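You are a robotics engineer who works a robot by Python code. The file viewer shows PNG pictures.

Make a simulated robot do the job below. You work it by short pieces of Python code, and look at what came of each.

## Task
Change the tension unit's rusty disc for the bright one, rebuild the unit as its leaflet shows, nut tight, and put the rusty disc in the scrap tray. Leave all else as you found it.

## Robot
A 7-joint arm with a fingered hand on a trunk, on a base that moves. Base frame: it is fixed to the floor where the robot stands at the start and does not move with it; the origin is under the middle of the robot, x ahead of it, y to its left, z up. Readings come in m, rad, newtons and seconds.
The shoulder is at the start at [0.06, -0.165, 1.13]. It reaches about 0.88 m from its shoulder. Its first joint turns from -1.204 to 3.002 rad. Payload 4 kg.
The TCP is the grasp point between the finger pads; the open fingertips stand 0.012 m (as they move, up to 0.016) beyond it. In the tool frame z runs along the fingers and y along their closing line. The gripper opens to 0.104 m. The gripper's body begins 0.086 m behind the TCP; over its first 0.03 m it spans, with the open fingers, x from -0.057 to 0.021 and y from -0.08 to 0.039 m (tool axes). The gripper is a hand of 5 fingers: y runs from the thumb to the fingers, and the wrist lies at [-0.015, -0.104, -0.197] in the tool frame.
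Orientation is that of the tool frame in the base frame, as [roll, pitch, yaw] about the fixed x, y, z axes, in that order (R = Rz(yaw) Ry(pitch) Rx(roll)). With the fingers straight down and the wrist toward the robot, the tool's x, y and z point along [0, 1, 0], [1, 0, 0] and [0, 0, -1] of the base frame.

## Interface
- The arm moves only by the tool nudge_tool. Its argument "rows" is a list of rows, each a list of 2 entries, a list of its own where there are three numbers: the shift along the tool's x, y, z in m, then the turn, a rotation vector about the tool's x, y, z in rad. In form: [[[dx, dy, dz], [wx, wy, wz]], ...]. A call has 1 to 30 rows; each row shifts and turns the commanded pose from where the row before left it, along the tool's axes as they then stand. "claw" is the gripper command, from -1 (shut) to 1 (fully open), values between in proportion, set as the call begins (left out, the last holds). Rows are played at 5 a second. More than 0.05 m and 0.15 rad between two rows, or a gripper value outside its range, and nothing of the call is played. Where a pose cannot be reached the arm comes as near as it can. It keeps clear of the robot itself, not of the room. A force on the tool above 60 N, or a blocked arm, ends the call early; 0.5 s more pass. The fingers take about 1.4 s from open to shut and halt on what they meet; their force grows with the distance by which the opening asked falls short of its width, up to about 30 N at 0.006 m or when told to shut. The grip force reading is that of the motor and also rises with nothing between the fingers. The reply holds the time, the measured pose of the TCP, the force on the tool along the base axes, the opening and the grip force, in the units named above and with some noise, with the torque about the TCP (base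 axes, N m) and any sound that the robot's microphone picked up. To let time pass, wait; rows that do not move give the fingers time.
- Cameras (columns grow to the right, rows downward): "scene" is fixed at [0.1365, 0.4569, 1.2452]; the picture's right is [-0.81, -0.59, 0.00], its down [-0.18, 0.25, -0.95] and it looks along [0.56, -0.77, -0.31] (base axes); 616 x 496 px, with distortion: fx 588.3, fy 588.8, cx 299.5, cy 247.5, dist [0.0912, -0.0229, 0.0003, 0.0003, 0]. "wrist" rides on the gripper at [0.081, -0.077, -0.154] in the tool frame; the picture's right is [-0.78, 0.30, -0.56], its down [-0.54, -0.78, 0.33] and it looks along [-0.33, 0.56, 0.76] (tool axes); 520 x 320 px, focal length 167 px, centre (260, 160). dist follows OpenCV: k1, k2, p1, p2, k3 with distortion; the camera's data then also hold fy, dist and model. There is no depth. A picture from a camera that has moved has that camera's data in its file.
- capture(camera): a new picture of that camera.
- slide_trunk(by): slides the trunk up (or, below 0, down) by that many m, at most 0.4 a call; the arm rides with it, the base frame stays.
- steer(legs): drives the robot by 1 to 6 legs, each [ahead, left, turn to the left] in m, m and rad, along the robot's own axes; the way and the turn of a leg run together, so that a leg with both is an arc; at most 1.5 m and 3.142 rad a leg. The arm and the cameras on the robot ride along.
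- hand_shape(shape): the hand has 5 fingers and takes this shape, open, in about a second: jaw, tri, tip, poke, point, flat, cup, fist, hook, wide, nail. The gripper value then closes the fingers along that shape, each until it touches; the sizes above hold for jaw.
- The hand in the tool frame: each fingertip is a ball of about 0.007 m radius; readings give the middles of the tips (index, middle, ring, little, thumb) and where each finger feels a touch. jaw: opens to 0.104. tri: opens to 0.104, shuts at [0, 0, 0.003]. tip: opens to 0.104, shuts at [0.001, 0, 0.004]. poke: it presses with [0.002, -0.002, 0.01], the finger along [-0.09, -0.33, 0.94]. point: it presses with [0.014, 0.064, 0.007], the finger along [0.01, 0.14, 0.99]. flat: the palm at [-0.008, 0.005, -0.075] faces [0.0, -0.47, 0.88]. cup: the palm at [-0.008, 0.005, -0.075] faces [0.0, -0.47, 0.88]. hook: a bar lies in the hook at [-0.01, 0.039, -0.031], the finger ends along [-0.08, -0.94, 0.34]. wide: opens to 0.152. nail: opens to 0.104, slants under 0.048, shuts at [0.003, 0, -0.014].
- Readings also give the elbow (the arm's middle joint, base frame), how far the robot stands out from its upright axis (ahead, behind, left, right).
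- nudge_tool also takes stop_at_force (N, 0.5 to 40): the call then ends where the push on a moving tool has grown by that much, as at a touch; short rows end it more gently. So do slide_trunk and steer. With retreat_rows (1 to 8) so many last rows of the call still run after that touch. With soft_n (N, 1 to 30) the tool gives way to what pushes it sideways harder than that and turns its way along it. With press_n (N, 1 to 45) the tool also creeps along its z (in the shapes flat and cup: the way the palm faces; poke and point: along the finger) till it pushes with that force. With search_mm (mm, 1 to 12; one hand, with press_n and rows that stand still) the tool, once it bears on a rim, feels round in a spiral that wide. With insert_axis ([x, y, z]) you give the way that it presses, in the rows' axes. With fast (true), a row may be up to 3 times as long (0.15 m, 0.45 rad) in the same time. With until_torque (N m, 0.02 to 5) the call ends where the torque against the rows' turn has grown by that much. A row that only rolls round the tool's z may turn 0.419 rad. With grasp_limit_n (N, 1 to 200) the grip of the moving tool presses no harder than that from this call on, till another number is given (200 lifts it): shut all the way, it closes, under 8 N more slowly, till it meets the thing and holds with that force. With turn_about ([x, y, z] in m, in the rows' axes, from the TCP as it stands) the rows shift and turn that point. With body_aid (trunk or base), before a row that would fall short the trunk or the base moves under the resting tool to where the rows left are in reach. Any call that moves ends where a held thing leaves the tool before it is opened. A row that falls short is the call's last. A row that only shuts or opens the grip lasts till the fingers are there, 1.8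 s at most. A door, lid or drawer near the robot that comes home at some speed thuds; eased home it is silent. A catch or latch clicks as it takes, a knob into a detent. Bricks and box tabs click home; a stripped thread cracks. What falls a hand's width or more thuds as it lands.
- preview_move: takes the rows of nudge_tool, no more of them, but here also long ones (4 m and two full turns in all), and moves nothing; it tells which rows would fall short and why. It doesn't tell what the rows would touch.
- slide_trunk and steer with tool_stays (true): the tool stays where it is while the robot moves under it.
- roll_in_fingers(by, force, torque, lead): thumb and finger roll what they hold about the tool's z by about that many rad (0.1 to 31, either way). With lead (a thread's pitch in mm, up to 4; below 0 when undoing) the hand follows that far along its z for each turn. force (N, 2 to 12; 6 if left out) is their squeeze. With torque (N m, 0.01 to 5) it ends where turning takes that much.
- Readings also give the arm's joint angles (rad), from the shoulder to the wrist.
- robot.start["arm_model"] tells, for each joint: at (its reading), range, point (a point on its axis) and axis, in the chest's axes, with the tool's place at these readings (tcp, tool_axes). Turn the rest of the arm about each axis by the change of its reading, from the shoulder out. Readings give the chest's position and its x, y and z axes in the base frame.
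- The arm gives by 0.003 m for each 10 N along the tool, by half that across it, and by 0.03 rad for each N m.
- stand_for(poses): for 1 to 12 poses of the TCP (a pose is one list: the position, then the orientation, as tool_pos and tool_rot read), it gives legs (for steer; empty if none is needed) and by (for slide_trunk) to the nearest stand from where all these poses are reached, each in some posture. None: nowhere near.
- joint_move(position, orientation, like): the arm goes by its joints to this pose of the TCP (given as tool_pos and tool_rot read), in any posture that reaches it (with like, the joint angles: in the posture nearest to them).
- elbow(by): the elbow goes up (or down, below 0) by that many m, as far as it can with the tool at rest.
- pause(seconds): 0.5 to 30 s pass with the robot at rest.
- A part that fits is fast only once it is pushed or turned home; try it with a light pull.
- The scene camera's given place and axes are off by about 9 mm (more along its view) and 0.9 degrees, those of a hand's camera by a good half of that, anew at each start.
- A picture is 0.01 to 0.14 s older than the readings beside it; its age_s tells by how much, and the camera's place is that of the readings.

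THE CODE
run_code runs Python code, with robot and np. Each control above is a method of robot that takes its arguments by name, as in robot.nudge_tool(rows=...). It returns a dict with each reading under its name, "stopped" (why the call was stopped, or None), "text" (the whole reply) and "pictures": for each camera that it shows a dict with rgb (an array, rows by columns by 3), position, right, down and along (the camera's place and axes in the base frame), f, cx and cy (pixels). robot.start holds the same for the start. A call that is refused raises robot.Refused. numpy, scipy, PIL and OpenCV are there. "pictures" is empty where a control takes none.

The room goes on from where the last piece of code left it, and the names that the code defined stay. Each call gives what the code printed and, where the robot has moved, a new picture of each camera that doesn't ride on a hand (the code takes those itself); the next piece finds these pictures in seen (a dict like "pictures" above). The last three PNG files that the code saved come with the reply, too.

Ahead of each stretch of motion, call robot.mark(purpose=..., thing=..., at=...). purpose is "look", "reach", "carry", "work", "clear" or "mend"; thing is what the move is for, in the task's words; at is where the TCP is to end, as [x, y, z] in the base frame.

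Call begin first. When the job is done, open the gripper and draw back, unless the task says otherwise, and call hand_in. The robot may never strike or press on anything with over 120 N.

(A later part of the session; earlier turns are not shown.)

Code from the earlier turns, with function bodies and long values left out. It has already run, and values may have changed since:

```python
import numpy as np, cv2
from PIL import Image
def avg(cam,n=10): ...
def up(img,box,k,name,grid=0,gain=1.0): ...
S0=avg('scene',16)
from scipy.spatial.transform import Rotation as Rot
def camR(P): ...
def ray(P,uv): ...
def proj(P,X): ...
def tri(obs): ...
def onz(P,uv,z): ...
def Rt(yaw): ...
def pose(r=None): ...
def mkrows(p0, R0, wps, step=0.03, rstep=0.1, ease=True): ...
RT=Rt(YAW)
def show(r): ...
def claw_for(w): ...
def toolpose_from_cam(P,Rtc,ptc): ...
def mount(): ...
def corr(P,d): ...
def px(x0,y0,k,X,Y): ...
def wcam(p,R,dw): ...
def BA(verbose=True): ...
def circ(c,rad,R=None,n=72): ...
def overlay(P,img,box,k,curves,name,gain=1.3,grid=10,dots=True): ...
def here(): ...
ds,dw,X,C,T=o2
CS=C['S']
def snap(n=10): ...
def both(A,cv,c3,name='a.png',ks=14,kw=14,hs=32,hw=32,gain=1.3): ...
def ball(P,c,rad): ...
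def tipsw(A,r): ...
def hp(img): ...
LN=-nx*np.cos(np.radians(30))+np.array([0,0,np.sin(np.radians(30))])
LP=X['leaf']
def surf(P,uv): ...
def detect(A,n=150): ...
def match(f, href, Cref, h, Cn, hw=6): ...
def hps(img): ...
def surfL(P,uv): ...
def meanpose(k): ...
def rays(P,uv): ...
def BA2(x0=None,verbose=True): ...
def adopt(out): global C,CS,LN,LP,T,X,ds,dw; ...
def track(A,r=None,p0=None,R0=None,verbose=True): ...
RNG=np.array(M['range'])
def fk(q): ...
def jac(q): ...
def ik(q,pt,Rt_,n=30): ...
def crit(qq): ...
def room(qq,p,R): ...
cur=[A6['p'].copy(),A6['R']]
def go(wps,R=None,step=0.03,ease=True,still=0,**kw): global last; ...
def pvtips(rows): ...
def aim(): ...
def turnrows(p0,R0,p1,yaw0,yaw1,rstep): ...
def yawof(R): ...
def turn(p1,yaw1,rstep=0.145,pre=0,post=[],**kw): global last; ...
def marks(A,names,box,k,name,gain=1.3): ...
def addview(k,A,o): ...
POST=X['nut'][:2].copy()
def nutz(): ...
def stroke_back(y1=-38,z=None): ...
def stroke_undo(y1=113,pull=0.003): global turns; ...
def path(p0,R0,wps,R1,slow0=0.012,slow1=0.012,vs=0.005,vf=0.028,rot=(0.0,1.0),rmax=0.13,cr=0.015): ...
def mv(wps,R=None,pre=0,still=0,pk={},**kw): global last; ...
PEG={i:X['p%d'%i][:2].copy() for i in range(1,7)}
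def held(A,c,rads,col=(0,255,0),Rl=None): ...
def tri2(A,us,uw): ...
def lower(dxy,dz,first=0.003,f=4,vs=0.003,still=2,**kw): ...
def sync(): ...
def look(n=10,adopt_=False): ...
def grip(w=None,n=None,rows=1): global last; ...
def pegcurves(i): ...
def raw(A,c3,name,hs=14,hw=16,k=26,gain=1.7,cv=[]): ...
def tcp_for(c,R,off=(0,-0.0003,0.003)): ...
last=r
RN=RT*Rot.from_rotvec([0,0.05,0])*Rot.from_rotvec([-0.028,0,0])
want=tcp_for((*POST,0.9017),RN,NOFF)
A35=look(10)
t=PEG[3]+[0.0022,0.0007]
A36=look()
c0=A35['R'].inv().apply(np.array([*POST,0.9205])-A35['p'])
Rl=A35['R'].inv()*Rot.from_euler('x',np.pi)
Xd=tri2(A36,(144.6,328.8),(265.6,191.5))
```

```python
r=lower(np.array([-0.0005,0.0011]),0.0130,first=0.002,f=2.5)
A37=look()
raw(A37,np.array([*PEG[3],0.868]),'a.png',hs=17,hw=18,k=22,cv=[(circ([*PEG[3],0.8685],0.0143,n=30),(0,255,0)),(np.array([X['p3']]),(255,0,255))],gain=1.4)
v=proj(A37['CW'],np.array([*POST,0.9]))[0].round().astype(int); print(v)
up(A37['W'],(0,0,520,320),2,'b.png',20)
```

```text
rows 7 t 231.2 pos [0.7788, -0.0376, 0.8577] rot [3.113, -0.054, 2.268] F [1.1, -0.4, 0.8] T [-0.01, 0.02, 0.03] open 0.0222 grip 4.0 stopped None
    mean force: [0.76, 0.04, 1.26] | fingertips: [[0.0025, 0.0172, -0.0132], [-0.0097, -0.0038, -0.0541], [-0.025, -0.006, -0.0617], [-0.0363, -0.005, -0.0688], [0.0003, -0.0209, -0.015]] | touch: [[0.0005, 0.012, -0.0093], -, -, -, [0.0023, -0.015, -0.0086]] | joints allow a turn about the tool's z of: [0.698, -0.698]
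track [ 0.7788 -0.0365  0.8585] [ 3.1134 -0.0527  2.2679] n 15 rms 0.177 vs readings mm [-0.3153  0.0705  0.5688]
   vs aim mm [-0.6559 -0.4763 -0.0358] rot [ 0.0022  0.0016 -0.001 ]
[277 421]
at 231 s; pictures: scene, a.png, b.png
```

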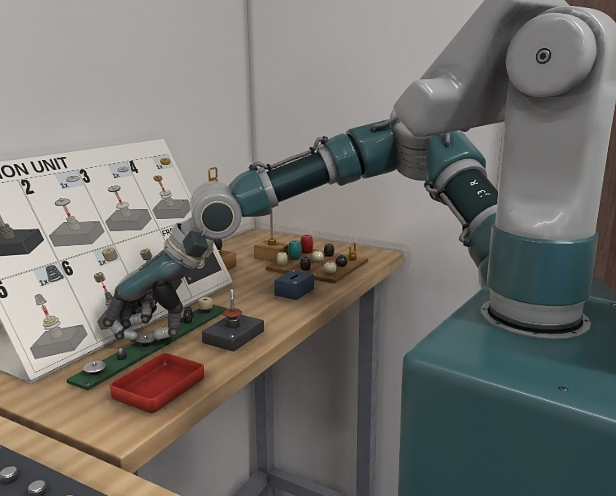

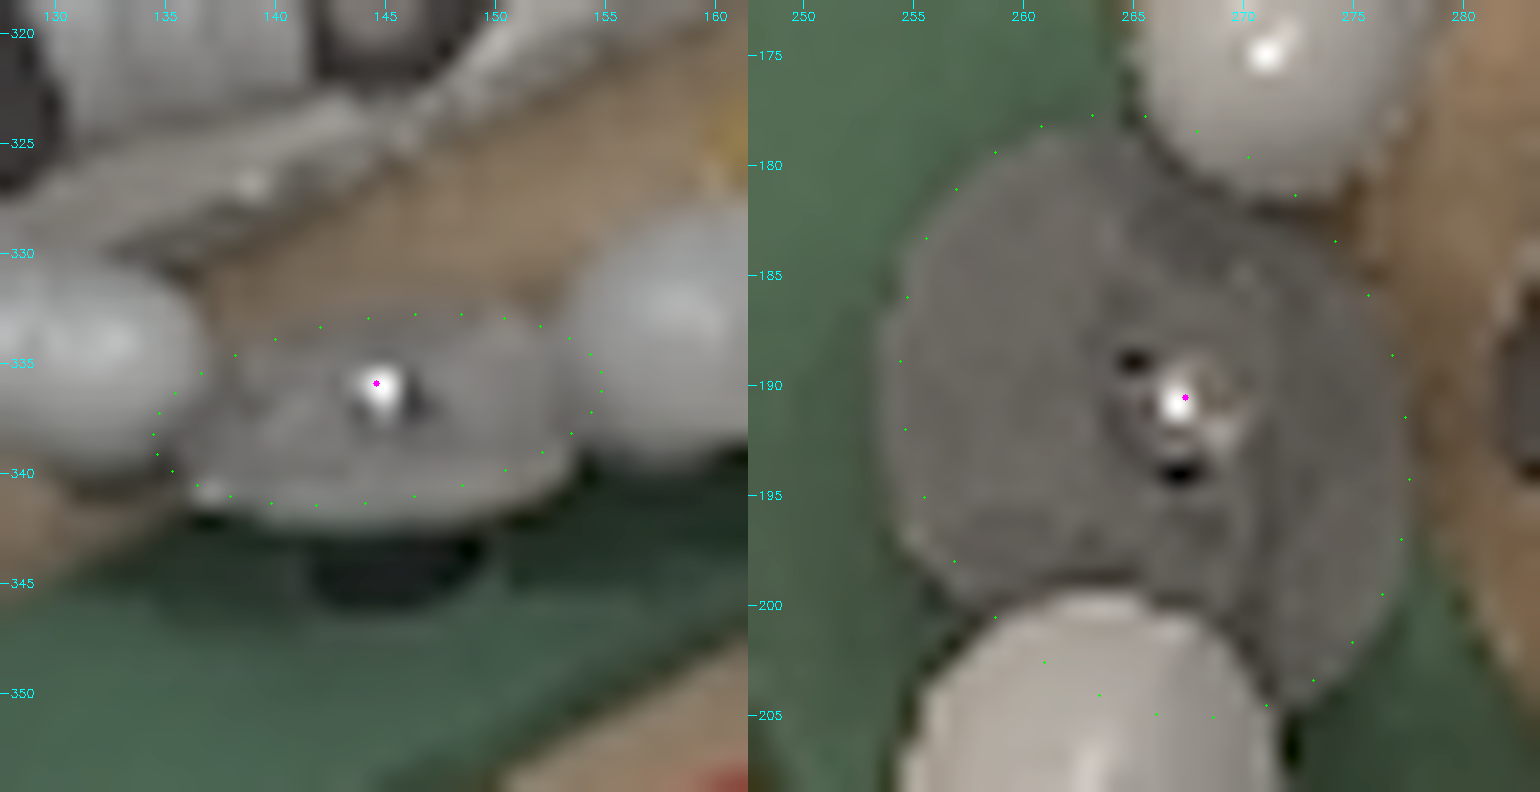

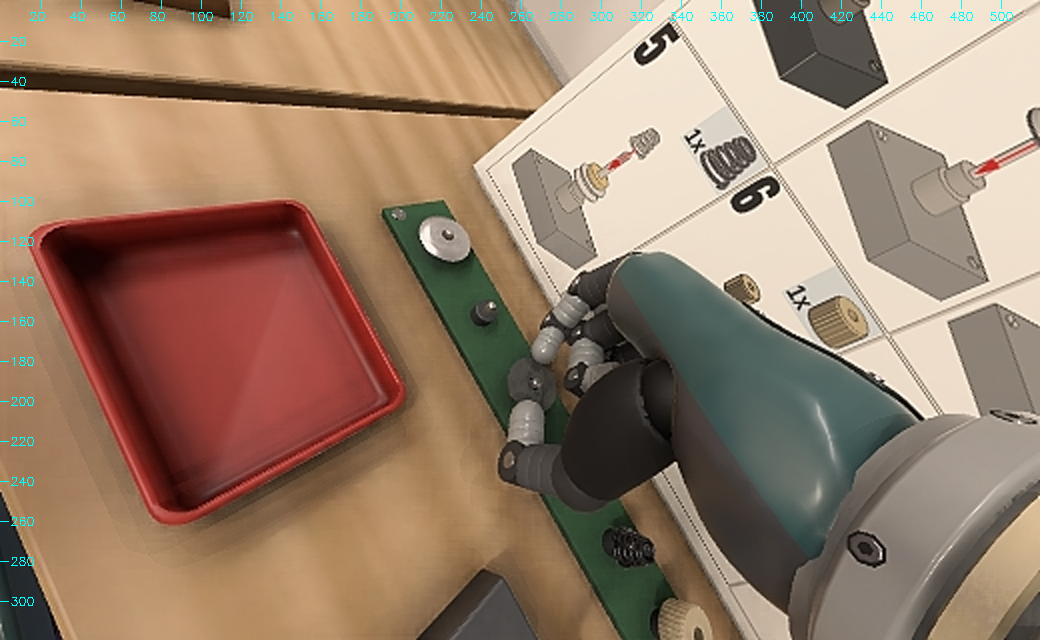

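```python
DSCGRIP=A37['p'].copy()
robot.mark(purpose='clear',thing='grey upper disc of the tension unit',at=cur[0].tolist())
grip(0.038)
NOFF=np.array([0.0013,-0.0012,-0.0149])
want=tcp_for((*POST,0.8952),RN,NOFF); print(want)
tg=want+[0.0005,0.0006,0.0002]
robot.mark(purpose='reach',thing='rusty disc',at=want.tolist())
p=cur[0]
r=mv([(p[0],p[1],0.925),(tg[0],tg[1],0.948),tg],R=RN,pk=dict(slow0=0.010,slow1=0.022,vs=0.006))
A38=look(10); print('off mm',(A38['p']-want)*1000)
raw(A38,np.array([*POST,0.898]),'a.png',hs=27,hw=28,k=14,gain=1.4,cv=[(circ([*POST,0.8907],0.0143,n=36),(0,255,0))])
up(A38['S'],(125,305,195,350),14,'b.png',5,1.3)
```

```text
t 232.7 pos [0.7787, -0.0374, 0.8574] rot [3.114, -0.054, 2.268] F [-0.4, 0.1, -0.3] T [0.01, -0.01, 0.03] open 0.0364 grip 0.1 stopped None
    mean force: [0.05, -0.08, 0.39] | fingertips: [[0.0013, 0.0259, -0.0142], [-0.0086, -0.003, -0.0471], [-0.0257, -0.0061, -0.0562], [-0.0376, -0.0079, -0.0622], [0.0008, -0.0271, -0.0136]] | joints allow a turn about the tool's z of: [0.698, -0.698]
[ 0.6984 -0.1378  0.8803]
rows 16 t 236.3 pos [0.6982, -0.1389, 0.8807] rot [3.114, -0.054, 2.268] F [0.0, -0.3, 0.3] T [-0.01, 0.03, 0.0] open 0.0364 grip 0.0 stopped None
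    fingertips: [[0.0013, 0.0259, -0.0142], [-0.0086, -0.003, -0.0471], [-0.0248, -0.0072, -0.0543], [-0.0356, -0.0075, -0.0619], [0.0008, -0.0271, -0.0136]] | joints allow a turn about the tool's z of: [1.92, -1.92]
track [ 0.6984 -0.1388  0.8813] [ 3.1141 -0.0532  2.2683] n 54 rms 0.156 vs readings mm [0.0603 0.442  1.2631]
   vs aim mm [-0.4583 -1.5845  0.7731] rot [ 0.0021  0.0024 -0.0006]
off mm [ 0.0417 -0.9845  0.9731]
at 236 s; pictures: scene, a.png, b.png
```

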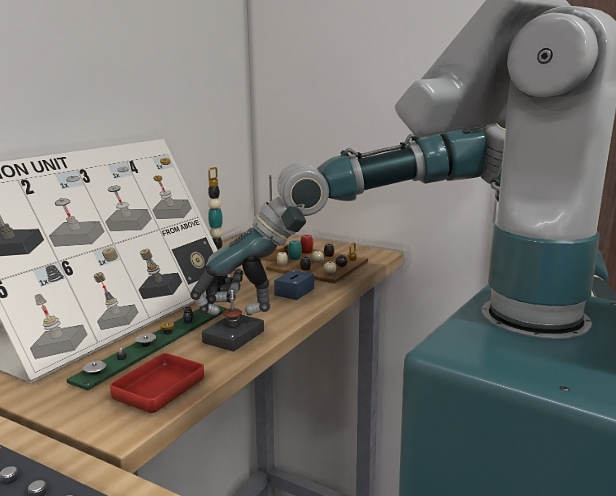

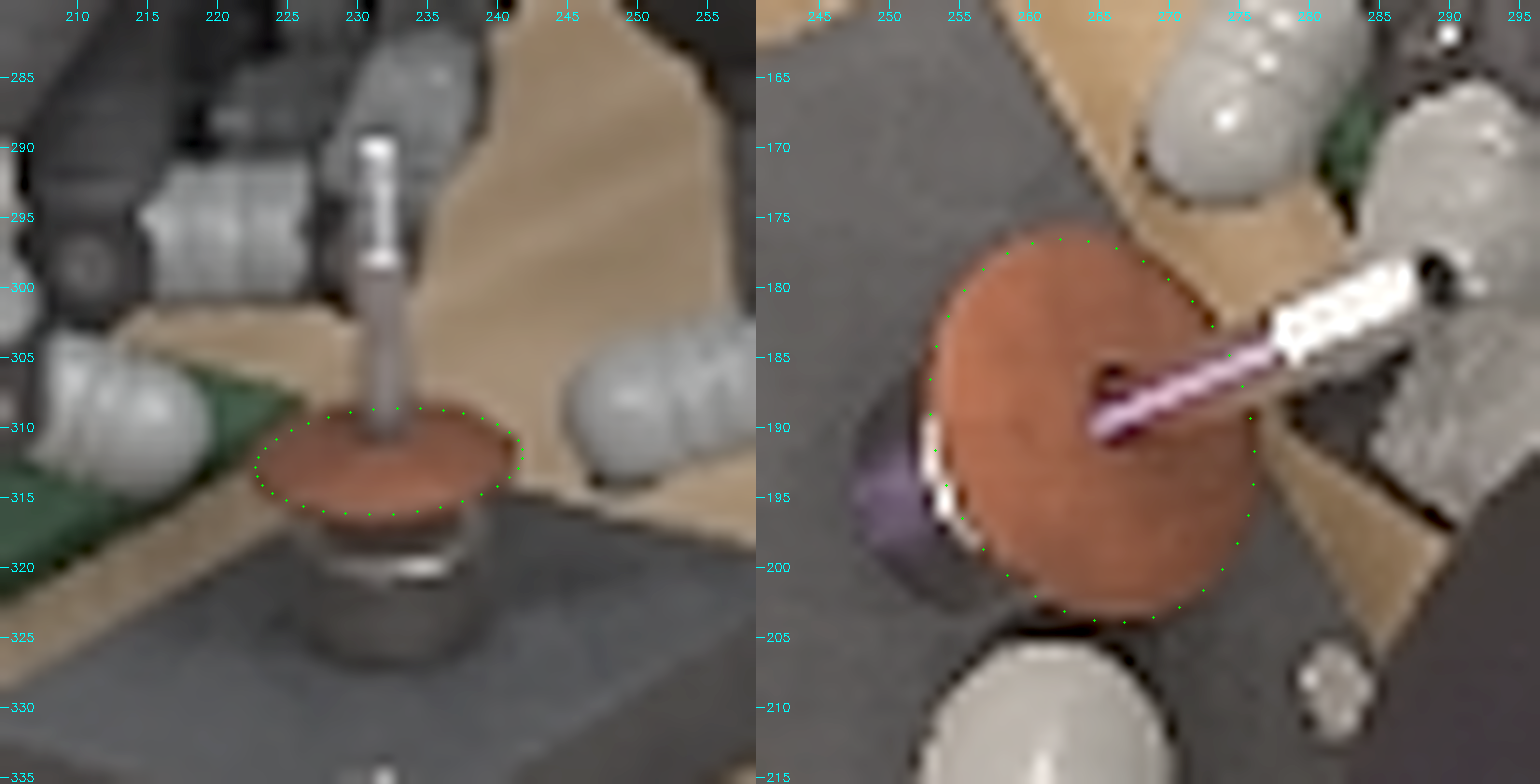

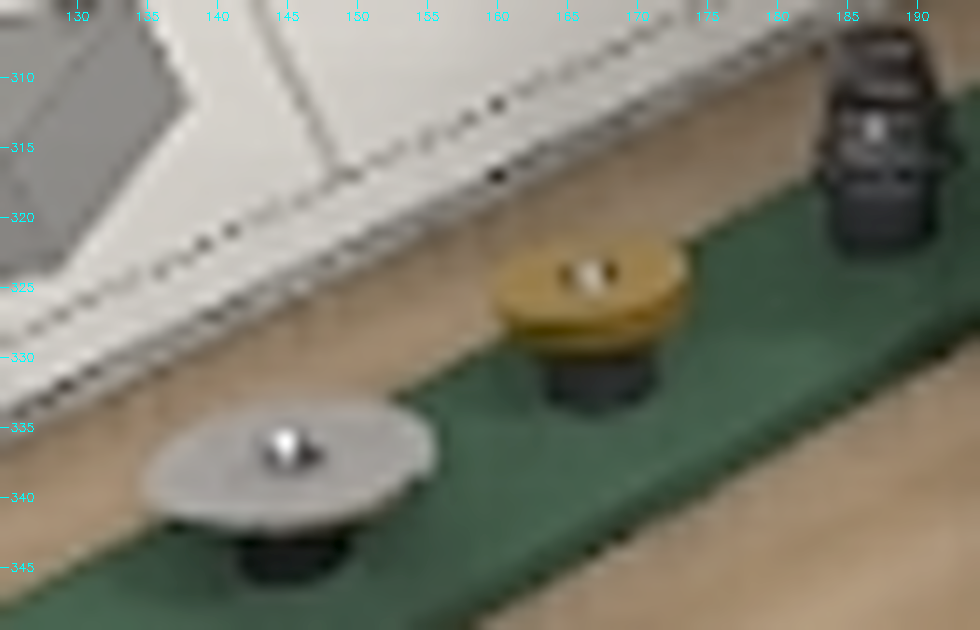

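```python
tr=[tri([(CS,us),(A37['CW'],uw)]) for us,uw in [((151,399),(16,116)),((110.5,384.5),(149,101)),((165,352.7),(202,198)),((203,364),(81,261))]]
print(tr); TRAY=np.mean([t[0] for t in tr],0); print(TRAY)
r=mv([cur[0]+[0,0.0009,-0.0011]],R=RN,still=5,claw=-1,grasp_limit_n=4)
A39=look(10); print('off mm',(A39['p']-want)*1000)
raw(A39,np.array([*POST,0.896]),'a.png',hs=22,hw=23,k=17,gain=1.4,cv=[])
```

```text
[(array([0.6377, 0.0695, 0.8696]), [0.0007, 0.0007]), (array([0.7066, 0.0753, 0.8696]), [0.0004, 0.0004]), (array([ 0.7147, -0.0188,  0.8699]), [0.0009, 0.0009]), (array([ 0.6453, -0.0234,  0.8715]), [0.0002, 0.0002])]
[0.6761 0.0257 0.8702]
rows 6 t 237.9 pos [0.6972, -0.1379, 0.8815] rot [3.113, -0.054, 2.268] F [0.7, -1.2, 4.0] T [0.01, 0.04, 0.01] open 0.0228 grip 4.1 stopped None
    mean force: [-0.23, 0.17, 1.36] | fingertips: [[0.0028, 0.0177, -0.0142], [-0.009, -0.0043, -0.0534], [-0.0246, -0.0063, -0.061], [-0.0355, -0.0071, -0.067], [0.002, -0.0207, -0.0162]] | touch: [[0.0009, 0.013, -0.0104], -, -, -, [0.0014, -0.0147, -0.0099]] | joints allow a turn about the tool's z of: [1.92, -1.92]
track [ 0.698  -0.1375  0.8812] [ 3.1131 -0.0535  2.2676] n 53 rms 0.147 vs readings mm [ 0.4593 -0.0482  0.1048]
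   vs aim mm [-0.9097 -1.2348  1.8483] rot [ 0.003   0.0019 -0.0014]
off mm [-0.4097  0.2652  0.9483]
at 238 s; pictures: scene, a.png
```

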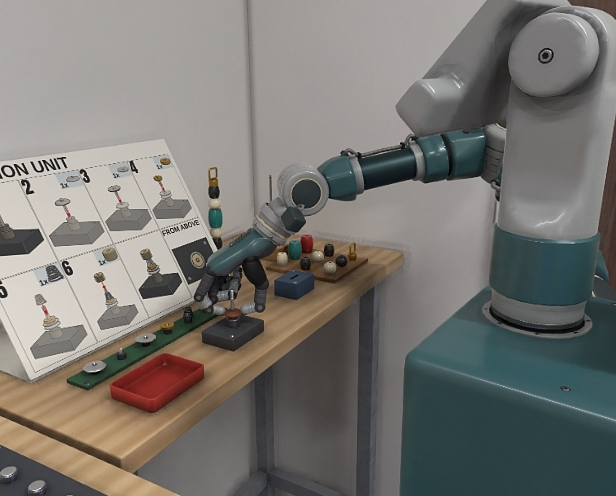

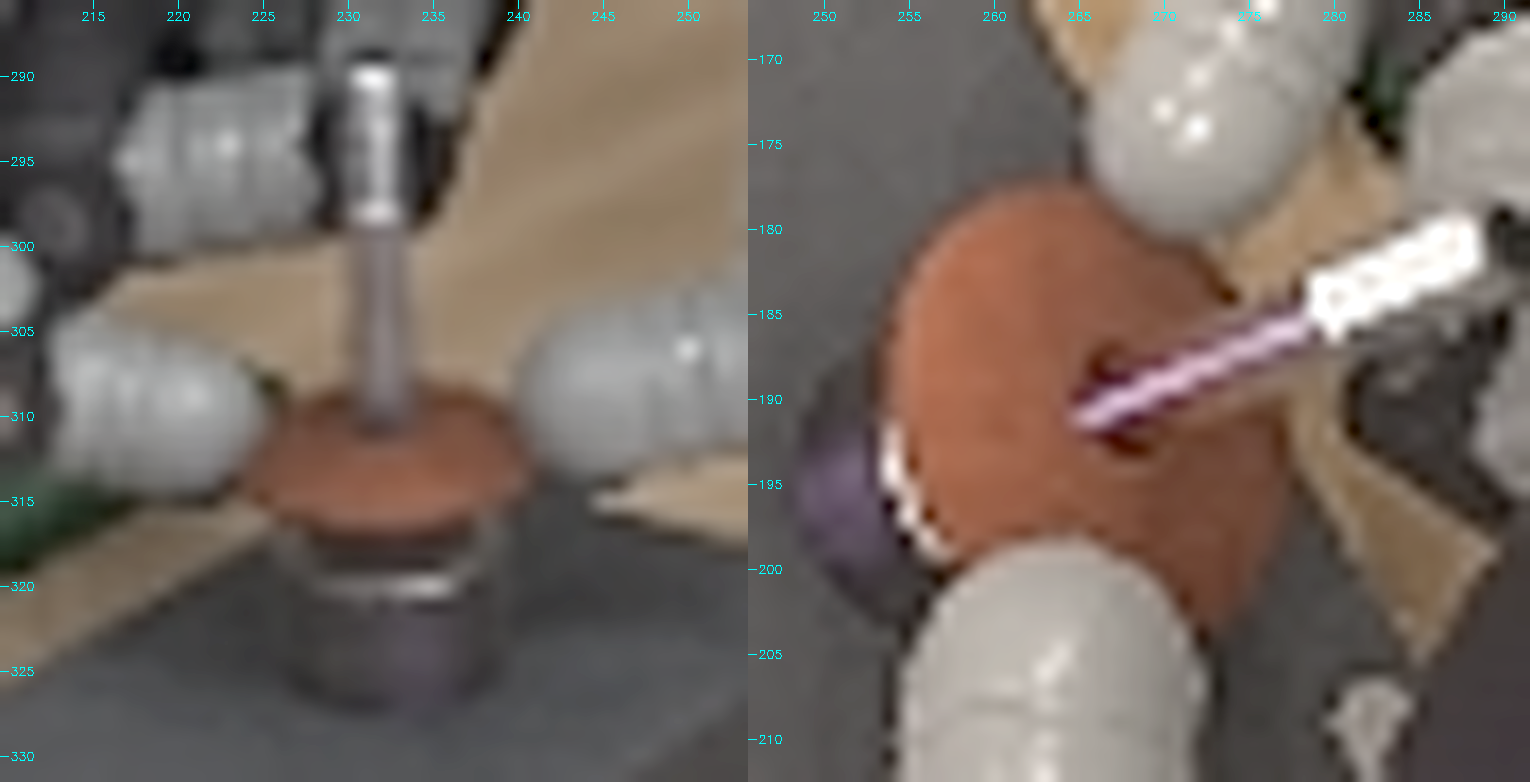

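```python
robot.mark(purpose='carry',thing='rusty disc',at=[0.676,0.026,0.866])
r=mv([cur[0]+[0,0,0.030]],R=RN,pk=dict(vs=0.004,vf=0.004),stop_at_force=8)
A40=look(10); print('off mm',(A40['p']-want)*1000)
raw(A40,np.array([*POST,0.915]),'a.png',hs=22,hw=23,k=17,gain=1.4,cv=[])
```

```text
rows 8 t 239.9 pos [0.6993, -0.1371, 0.9088] rot [3.113, -0.054, 2.268] F [-0.4, -1.3, -0.4] T [0.02, 0.0, 0.01] open 0.0206 grip 3.9 stopped None
    fingertips: [[0.0035, 0.0173, -0.0135], [-0.0087, -0.0036, -0.0549], [-0.0251, -0.0046, -0.0631], [-0.0364, -0.0059, -0.0678], [0.0016, -0.0191, -0.0149]] | touch: [[0.0002, 0.0128, -0.0092], -, -, -, [0.004, -0.014, -0.009]] | joints allow a turn about the tool's z of: [1.92, -1.92]
track [ 0.6986 -0.1374  0.9083] [ 3.1139 -0.0532  2.2676] n 57 rms 0.12 vs readings mm [-0.7259 -0.2257 -0.3688]
   vs aim mm [-0.2691 -1.0829 -1.0912] rot [ 0.0022  0.0023 -0.0013]
off mm [ 0.2309  0.4171 28.0088]
at 240 s; pictures: scene, a.png
```

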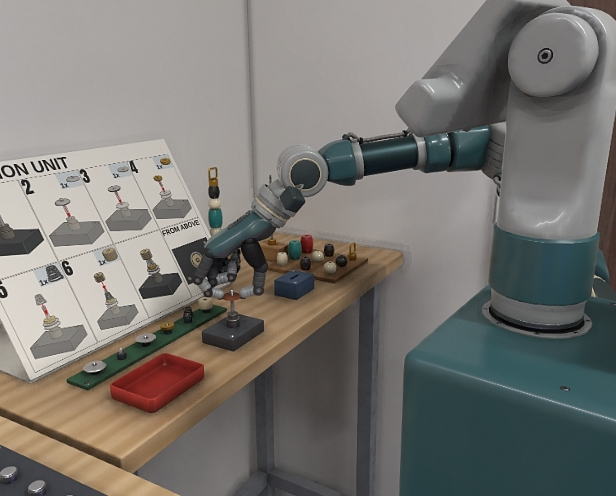

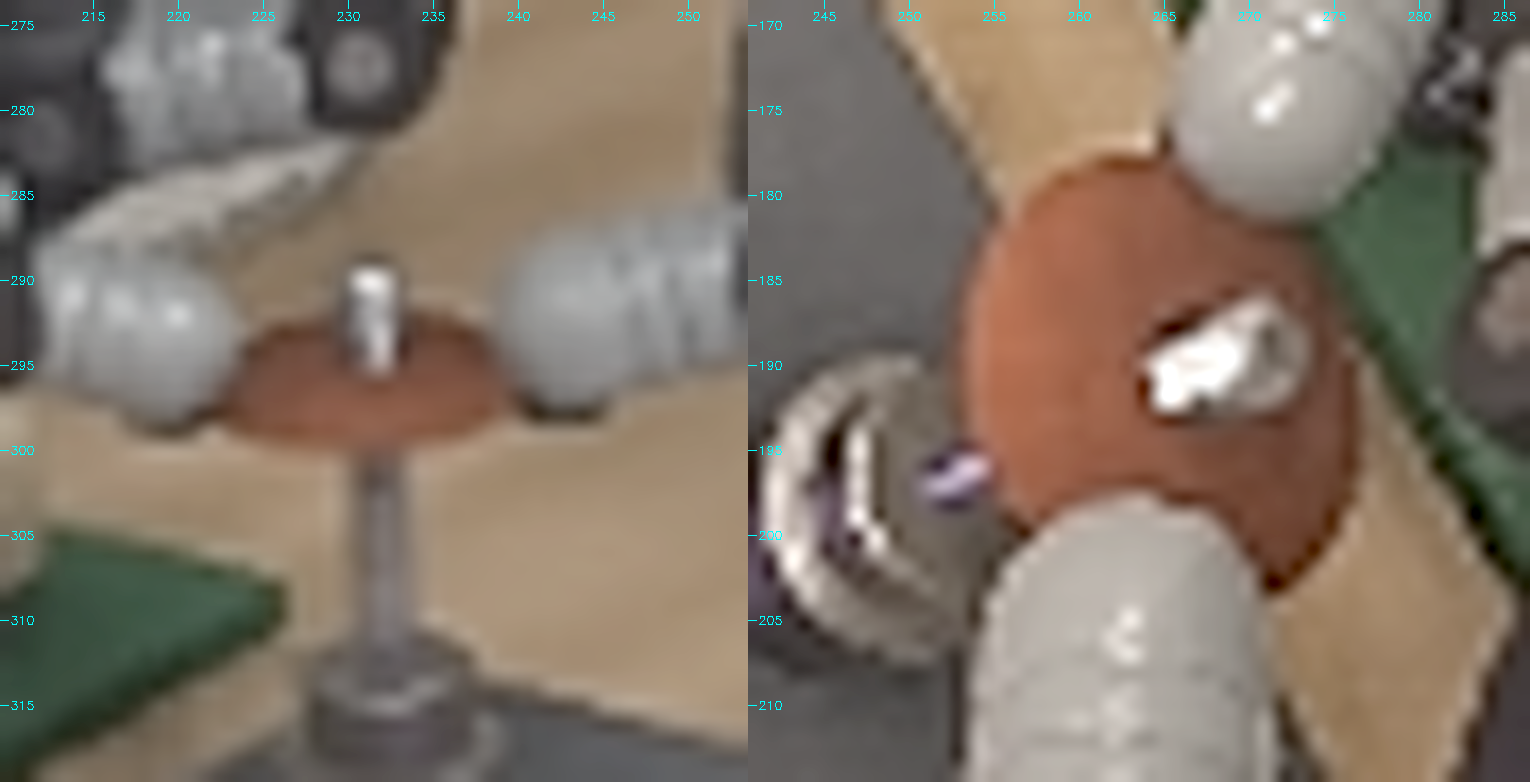

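```python
wps=[(cur[0][0],cur[0][1],0.942),(0.679,0.028,0.92),(0.679,0.028,0.8655)]; pk=dict(slow0=0.013,slow1=0.004,vs=0.005,vf=0.028,cr=0.012)
rows=path(cur[0],cur[1],wps,RN,**pk); pv=robot.preview_move(rows=rows)['text']; print(pv)
rows2=rows+path(np.array(wps[-1]),RN,[(0.679,0.028,0.89),(*PEG[1],0.89),(*PEG[1],0.855)],RN,vs=0.02,vf=0.04); print(len(rows2),robot.preview_move(rows=rows2)['text'])
if pv.startswith('every row'):
    r=mv(wps,R=RN,pk=pk); print(r['joint angles'])
    A41=look(8)
    up(A41['W'],(130,90,390,290),4,'a.png',20,1.2); up(A41['S'],(80,320,230,420),7,'b.png',10,1.3)
```

```text
every row is in reach
fingertips at the last pose, as now bent (base frame): [[0.69, 0.039, 0.878], [0.683, 0.015, 0.919], [0.692, 0.001, 0.926], [0.698, -0.009, 0.93], [0.663, 0.015, 0.879]]
20 would fall short: row 18, 19 (row 18: joint 1, 2 at its end (1 is at the shoulder); short by 0.019 m and 0.0 rad; another posture of the arm reaches the last pose; with body_aid the robot looks for a place from which the rows are in reach)
fingertips at the last pose, as now bent (base frame): [[0.781, 0.064, 0.867], [0.773, 0.04, 0.908], [0.782, 0.026, 0.915], [0.789, 0.017, 0.92], [0.754, 0.041, 0.868]]
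rows 15 t 243.2 pos [0.6792, 0.0249, 0.8659] rot [3.114, -0.054, 2.267] F [1.0, 0.6, -0.1] T [-0.02, -0.02, 0.02] open 0.0205 grip 3.8 stopped None
    fingertips: [[0.0035, 0.0173, -0.0135], [-0.0087, -0.0036, -0.0549], [-0.0251, -0.0046, -0.0631], [-0.0364, -0.0059, -0.0678], [0.0016, -0.0191, -0.0149]] | touch: [[0.0011, 0.0135, -0.0084], -, -, -, [0.0035, -0.014, -0.0089]] | joints allow a turn about the tool's z of: [0.349, -1.047]
[-0.887, 2.562, 1.005, 2.019, 1.588, -0.644, 0.794]
track [0.6788 0.0264 0.8663] [ 3.114  -0.0538  2.268 ] n 22 rms 0.158 vs readings mm [-0.6007  0.1116  0.8131]
   vs aim mm [-0.2269 -1.569   0.8431] rot [ 0.0027  0.0028 -0.0009]
at 243 s; pictures: scene, a.png, b.png
```

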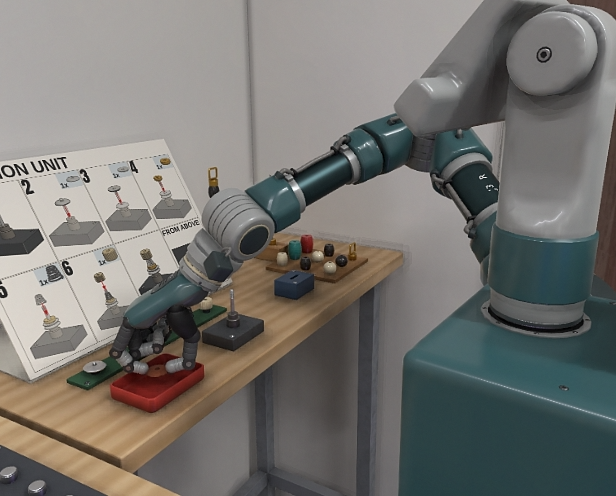

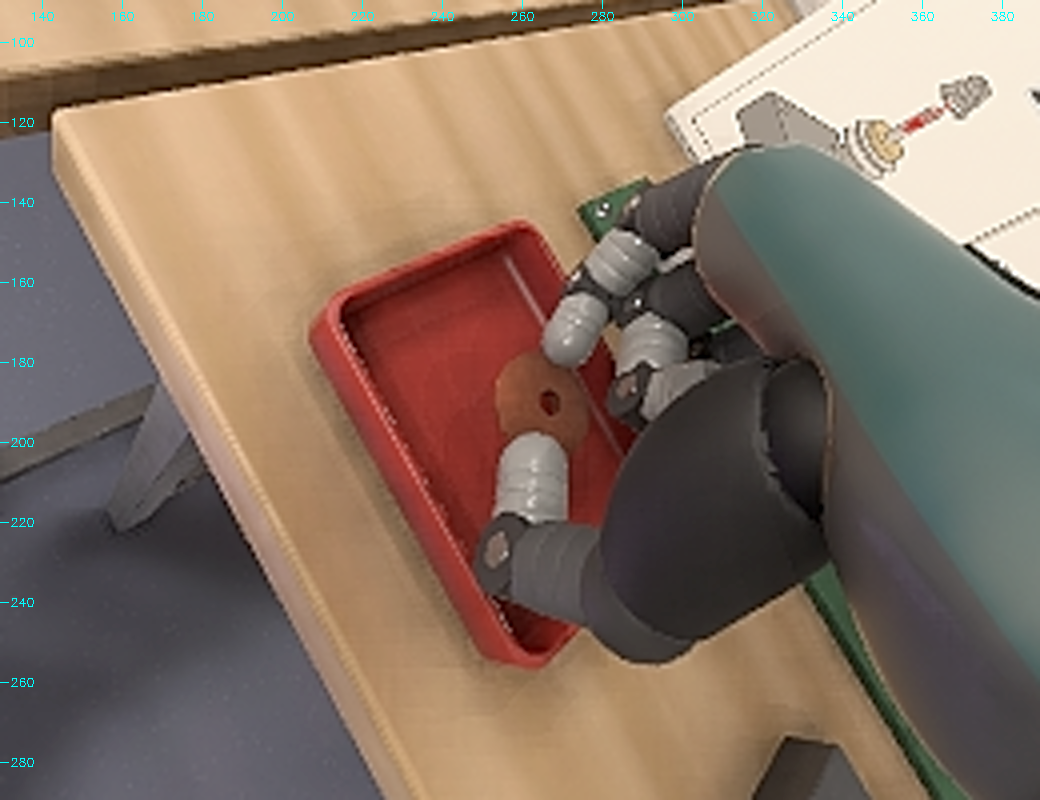

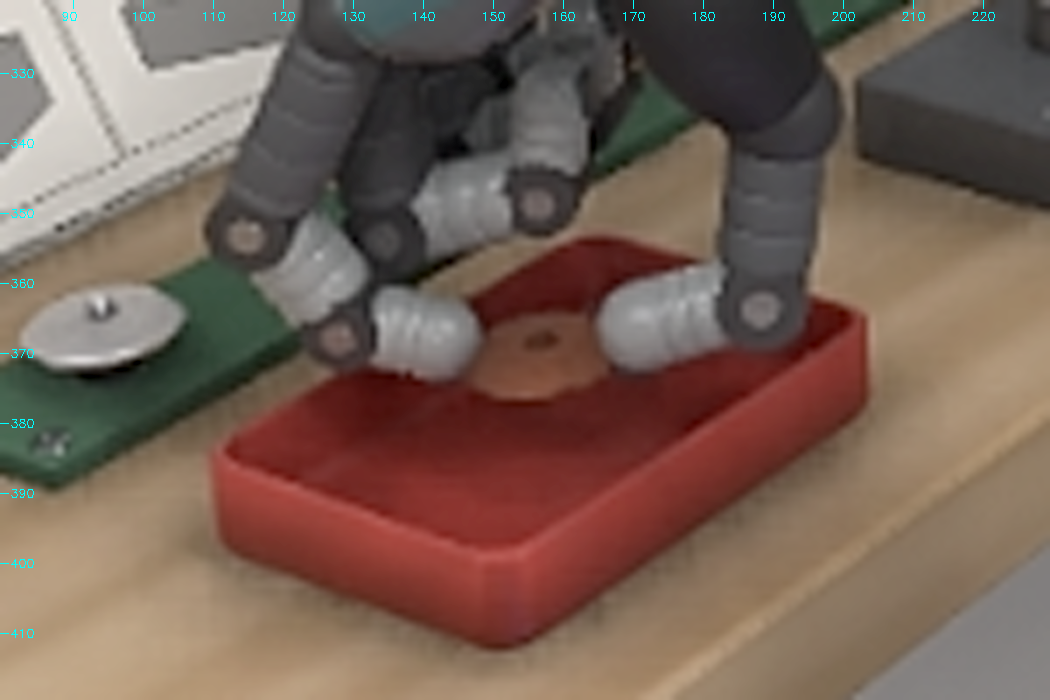

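```python
robot.mark(purpose='clear',thing='rusty disc',at=cur[0].tolist())
grip(0.037)
A42=look(6)
up(A42['S'],(80,320,230,420),7,'b.png',10,1.3)
def RNy(y): return Rt(np.radians(y))*Rot.from_rotvec([0,0.05,0])*Rot.from_rotvec([-0.028,0,0])
for y in (10,25,40,55,70):
    rows=path(cur[0],cur[1],[(0.685,0.03,0.885),(*PEG[1],0.885),(*PEG[1],0.855)],RNy(y),vs=0.01,vf=0.02,rot=(0.1,0.8))
    print(y,len(rows),robot.preview_move(rows=rows)['text'].split('fingertips')[0])
poses=[[*PEG[1],0.855,*RN.as_euler('xyz')],[*PEG[1],0.89,*RN.as_euler('xyz')],[*POST,0.94,*RN.as_euler('xyz')],[*PEG[6],0.875,*RT.as_euler('xyz')]]
print(robot.stand_for(poses=poses)['text'])
q=np.array(last['joint angles']); ch=np.array(last['chest position']); p,R,_=fk(q)
def sweep(pt,R,q):
    q0=ik(q,pt,R,60); out=[]
    for sg in(1,-1):
        qq=q0.copy(); prev=None
        for i in range(25):
            nv_=np.linalg.svd(jac(qq))[2][-1]
            if prev is None: nv_=nv_*sg*np.sign(nv_[2])
            elif nv_@prev<0: nv_=-nv_
            prev=nv_; qq=ik(qq+0.06*nv_,pt,R); out.append((min((qq-RNG[:,0]).min(),(RNG[:,1]-qq).min()),qq.copy()))
    return max(out,key=lambda t:t[0])
for dx,dy,dz in [(0,0,0),(0,0.05,0),(0,0.1,0),(0.04,0.08,0),(0,0,0.06),(0,0,-0.06)]:
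    m,qq=sweep(p+np.array([*PEG[1],0.87])-cur[0]-[dx,dy,dz],R,q); print((dx,dy,dz),round(m,3),qq)
```

```text
t 244.7 pos [0.679, 0.0252, 0.8662] rot [3.113, -0.054, 2.269] F [-0.1, -0.2, -0.4] T [-0.04, 0.01, -0.03] open 0.0364 grip 0.1 stopped None
    mean force: [-0.04, 0.15, -0.03] | fingertips: [[0.0011, 0.0258, -0.013], [-0.0091, -0.0051, -0.0463], [-0.0251, -0.0056, -0.0576], [-0.0377, -0.0062, -0.0641], [0.0018, -0.0269, -0.016]] | joints allow a turn about the tool's z of: [0.349, -1.047]
track [0.6786 0.0263 0.8654] [ 3.1141 -0.0536  2.269 ] n 22 rms 0.152 vs readings mm [-0.5091 -0.343  -0.4675]
   vs aim mm [-0.3506 -1.6901 -0.1277] rot [0.0025 0.0027 0.0001]
10 9 would fall short: row 4, 5, 6, 7, 9 (row 4: joint 1, 2 at its end (1 is at the shoulder); short by 0.005 m and 0.035 rad; another posture of the arm reaches the last pose; with body_aid the robot looks for a place from which the rows are in reach)

25 9 would fall short: row 5, 6, 7 (row 5: joint 1, 2 at its end (1 is at the shoulder); short by 0.015 m and 0.052 rad; another posture of the arm reaches the last pose; with body_aid the robot looks for a place from which the rows are in reach)

40 9 would fall short: row 5, 6, 7, 9 (row 5: joint 1, 2 at its end (1 is at the shoulder); short by 0.008 m and 0.0 rad; another posture of the arm reaches the last pose; with body_aid the robot looks for a place from which the rows are in reach)

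55 9 would fall short: row 5, 6, 7, 9 (row 5: joint 1, 2 at its end (1 is at the shoulder); short by 0.007 m and 0.017 rad; another posture of the arm reaches the last pose; with body_aid the robot looks for a place from which the rows are in reach)

70 9 would fall short: row 5, 6, 7, 9 (row 5: joint 1, 2 at its end (1 is at the shoulder); short by 0.008 m and 0.052 rad; another posture of the arm reaches the last pose; with body_aid the robot looks for a place from which the rows are in reach)

legs: []
by: 0.0
(0, 0, 0) -0.078 [-1.2077  2.6437  1.3205  1.6441  1.6089 -0.8503  0.5273]
(0, 0.05, 0) 0.022 [-1.1095  2.5432  1.183   1.692   1.7271 -0.7676  0.4137]
(0, 0.1, 0) 0.11 [-1.0159  2.4555  1.0479  1.717   1.8583 -0.7065  0.2611]
(0.04, 0.08, 0) 0.132 [-0.9918  2.4333  1.0747  1.8696  1.7223 -0.7187  0.4598]
(0, 0, 0.06) -0.097 [-1.2377  2.6631  1.1871  1.6725  1.5199 -0.7054  0.6071]
(0, 0, -0.06) -0.08 [-1.215   2.6458  1.4977  1.5825  1.6458 -1.0273  0.4675]
at 245 s; pictures: scene, b.png
```

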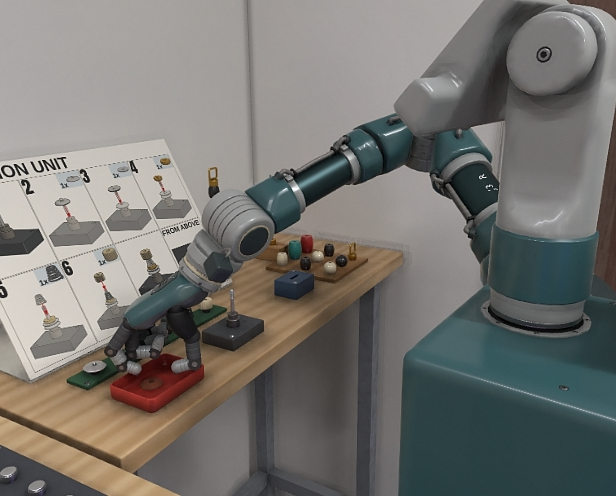

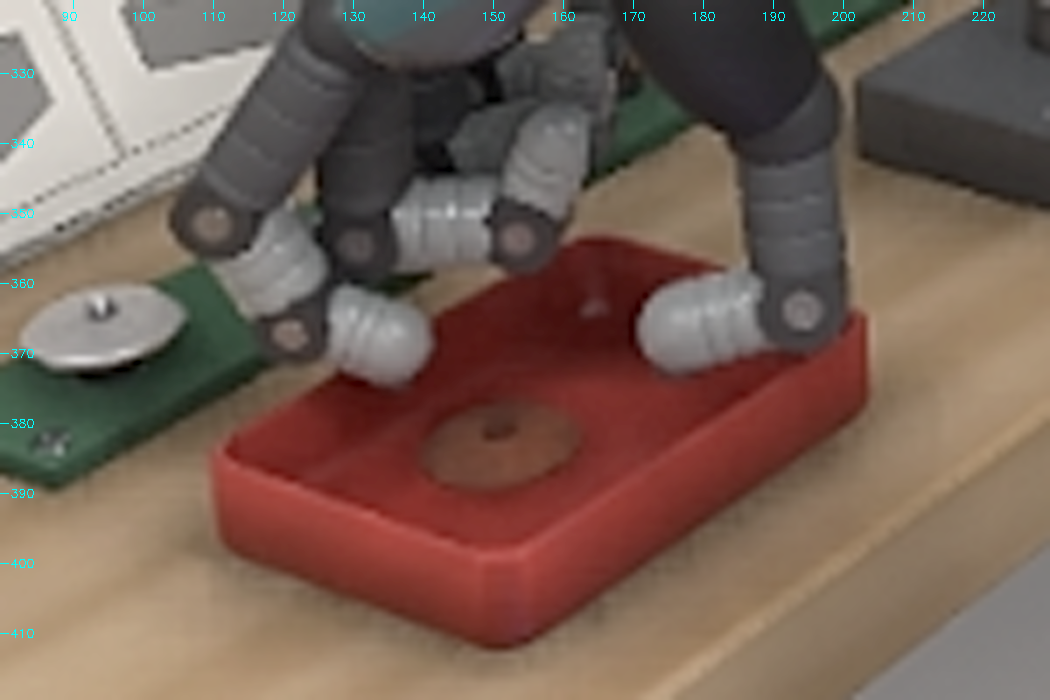

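```python
robot.mark(purpose='reach',thing='bright disc',at=[*PEG[1],0.856])
p=cur[0]
r=mv([(p[0],p[1],0.885),(0.715,0.028,0.895)],R=RN,pk=dict(slow0=0.004,slow1=0.0,vs=0.008,vf=0.02))
r=robot.steer(legs=[[0.02,0.09,0]],tool_stays=True); last=r; print(r['text'])
sync()
A43=look(8)
```

```text
rows 4 t 246.0 pos [0.7151, 0.0255, 0.8931] rot [3.113, -0.054, 2.269] F [0.6, -0.4, -0.9] T [-0.03, 0.0, 0.01] open 0.0364 grip 0.1 stopped None
    fingertips: [[0.0011, 0.0258, -0.013], [-0.0091, -0.0051, -0.0463], [-0.0249, -0.0068, -0.0561], [-0.0359, -0.0082, -0.0616], [0.0018, -0.0269, -0.016]] | joints allow a turn about the tool's z of: [0.349, -0.698]
time_s: 248.5
tool_pos: [0.7154, 0.0256, 0.8935]
tool_rot: [3.114, -0.053, 2.266]
force: [-0.3, -0.1, -0.3]
torque: [-0.02, 0.02, -0.01]
opening: 0.0364
grasp_force: 0.1
shape: nail
fingertips: [[0.0011, 0.0258, -0.013], [-0.0091, -0.0051, -0.0463], [-0.0249, -0.0068, -0.0561], [-0.0359, -0.0082, -0.0616], [0.0018, -0.0269, -0.016]]
joint angles: [-0.902, 2.292, 1.077, 1.986, 1.765, -0.791, 0.419]
elbow: [0.4598, -0.3183, 1.1227]
trunk travel left (down, up): [-0.477, 0.433]
robot x, y, heading: [0.2034, 0.0868, 0.0]
stands out: [0.569, 0.24, 0.24, 0.488]
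chest position: [0.2091, 0.0862, 0.9817]
chest axes: [[1.0, -0.0002, -0.0025], [0.0002, 1.0, 0.0026], [0.0025, -0.0026, 1.0]]
aim [0.7156 0.0269 0.8933] [ 3.1132 -0.0527  2.2677]
track [0.7156 0.0258 0.893 ] [ 3.1141 -0.0544  2.2674] n 12 rms 0.169 vs readings mm [ 0.4833  0.2409 -0.5883]
   vs aim mm [-0.0198 -1.0422 -0.2726] rot [ 0.0007  0.0018 -0.0003]
at 249 s; pictures: scene
```

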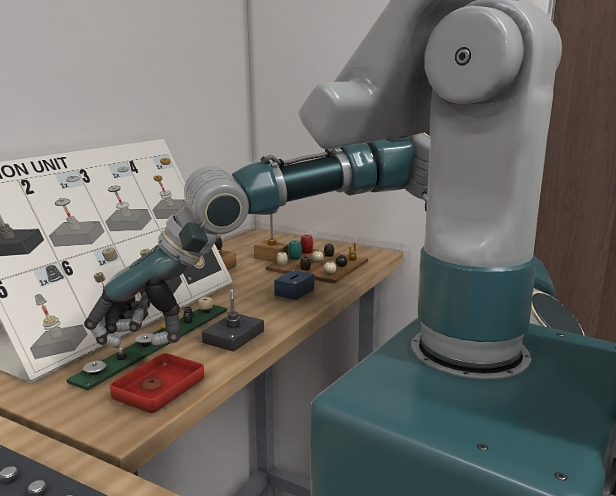

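```python
cv=[(circ([*PEG[1],0.8652],0.0143,n=40),(0,255,0)),(circ([*PEG[1],0.8682],0.0034,n=16),(0,255,0)),(np.array([X['p1']]),(255,0,255))]
a=overlay(CS,S0['rgb'],(78,352,110,380),22,cv,None,1.1,5)
v=proj(A37['CW'],np.array([*PEG[1],0.866]))[0].round().astype(int)
b=overlay(A37['CW'],A37['W'],(v[0]-16,v[1]-14,v[0]+16,v[1]+14),22,cv,None,1.1,5)
Image.fromarray(np.hstack([a,b])).save('a.png')
want=tcp_for((*PEG[1],0.8697),RN,NOFF); print(want)
for nm,t,rad in [('index PIP',(0.002,0.056,-0.036),0.008),('index DIP',(0.002,0.043,-0.018),0.007),('middle PIP',(-0.011,0.033,-0.031),0.008),('little',(-0.05,0.035,-0.04),0.008)]:
    P_=want+RN.apply(t); print(nm,P_,'to leaflet',(P_-LP)@LN-rad)
P_=want+RN.apply((0.002,-0.053,-0.019)); print('thumb knuckle',P_)
tg=want+[0.0004,0.0010,-0.0002]
wps=[(tg[0],tg[1],0.89),tg]; pk=dict(slow0=0.0,slow1=0.016,vs=0.006,vf=0.02)
print(robot.preview_move(rows=path(cur[0],cur[1],wps,RN,**pk))['text'])
```

```text
[0.7711 0.054  0.8548]
index PIP [0.8131 0.0895 0.8924] to leaflet 0.0195724095458355
index DIP [0.803  0.0821 0.8741] to leaflet 0.02057337881979069
middle PIP [0.8038 0.065  0.8861] to leaflet 0.025845371026243832
little [0.8305 0.036  0.8932] to leaflet 0.007967993530315846
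thumb knuckle [0.7294 0.0205 0.8724]
every row is in reach
fingertips at the last pose, as now bent (base frame): [[0.791, 0.071, 0.868], [0.775, 0.042, 0.901], [0.783, 0.027, 0.909], [0.789, 0.018, 0.914], [0.75, 0.037, 0.869]]
at 249 s; pictures: scene, a.png
```

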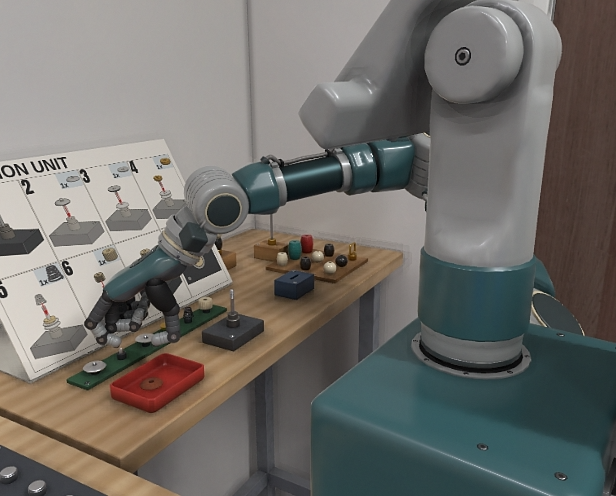

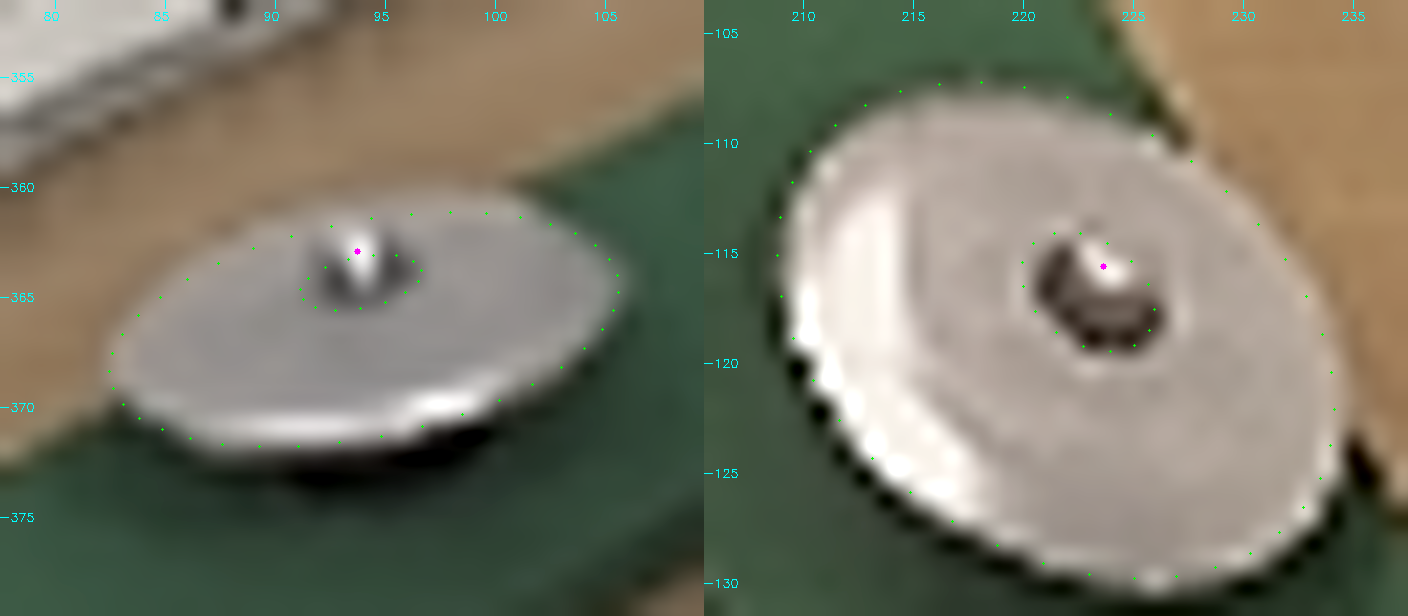

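```python
r=mv(wps,R=RN,pk=pk)
A44=look(10); print('off mm',(A44['p']-want)*1000)
tp=tipsw(A44,r)
raw(A44,np.array([*PEG[1],0.868]),'a.png',hs=29,hw=26,k=14,gain=1.3,cv=cv)
```

```text
rows 8 t 250.6 pos [0.7716, 0.0548, 0.8549] rot [3.114, -0.053, 2.266] F [-0.9, 0.1, -1.0] T [-0.02, 0.0, 0.0] open 0.0364 grip 0.1 stopped None
    fingertips: [[0.0011, 0.0258, -0.013], [-0.0091, -0.0051, -0.0463], [-0.0249, -0.0068, -0.0561], [-0.0359, -0.0082, -0.0616], [0.0018, -0.0269, -0.016]] | joints allow a turn about the tool's z of: [0.698, -0.873]
track [0.7719 0.0547 0.855 ] [ 3.113  -0.0535  2.267 ] n 3 rms 0.298 vs readings mm [-0.6793 -0.7123  0.9312]
   vs aim mm [ 0.4056 -0.32    0.388 ] rot [ 0.0031  0.0018 -0.0019]
off mm [0.8056 0.68   0.188 ]
at 251 s; pictures: scene, a.png
```

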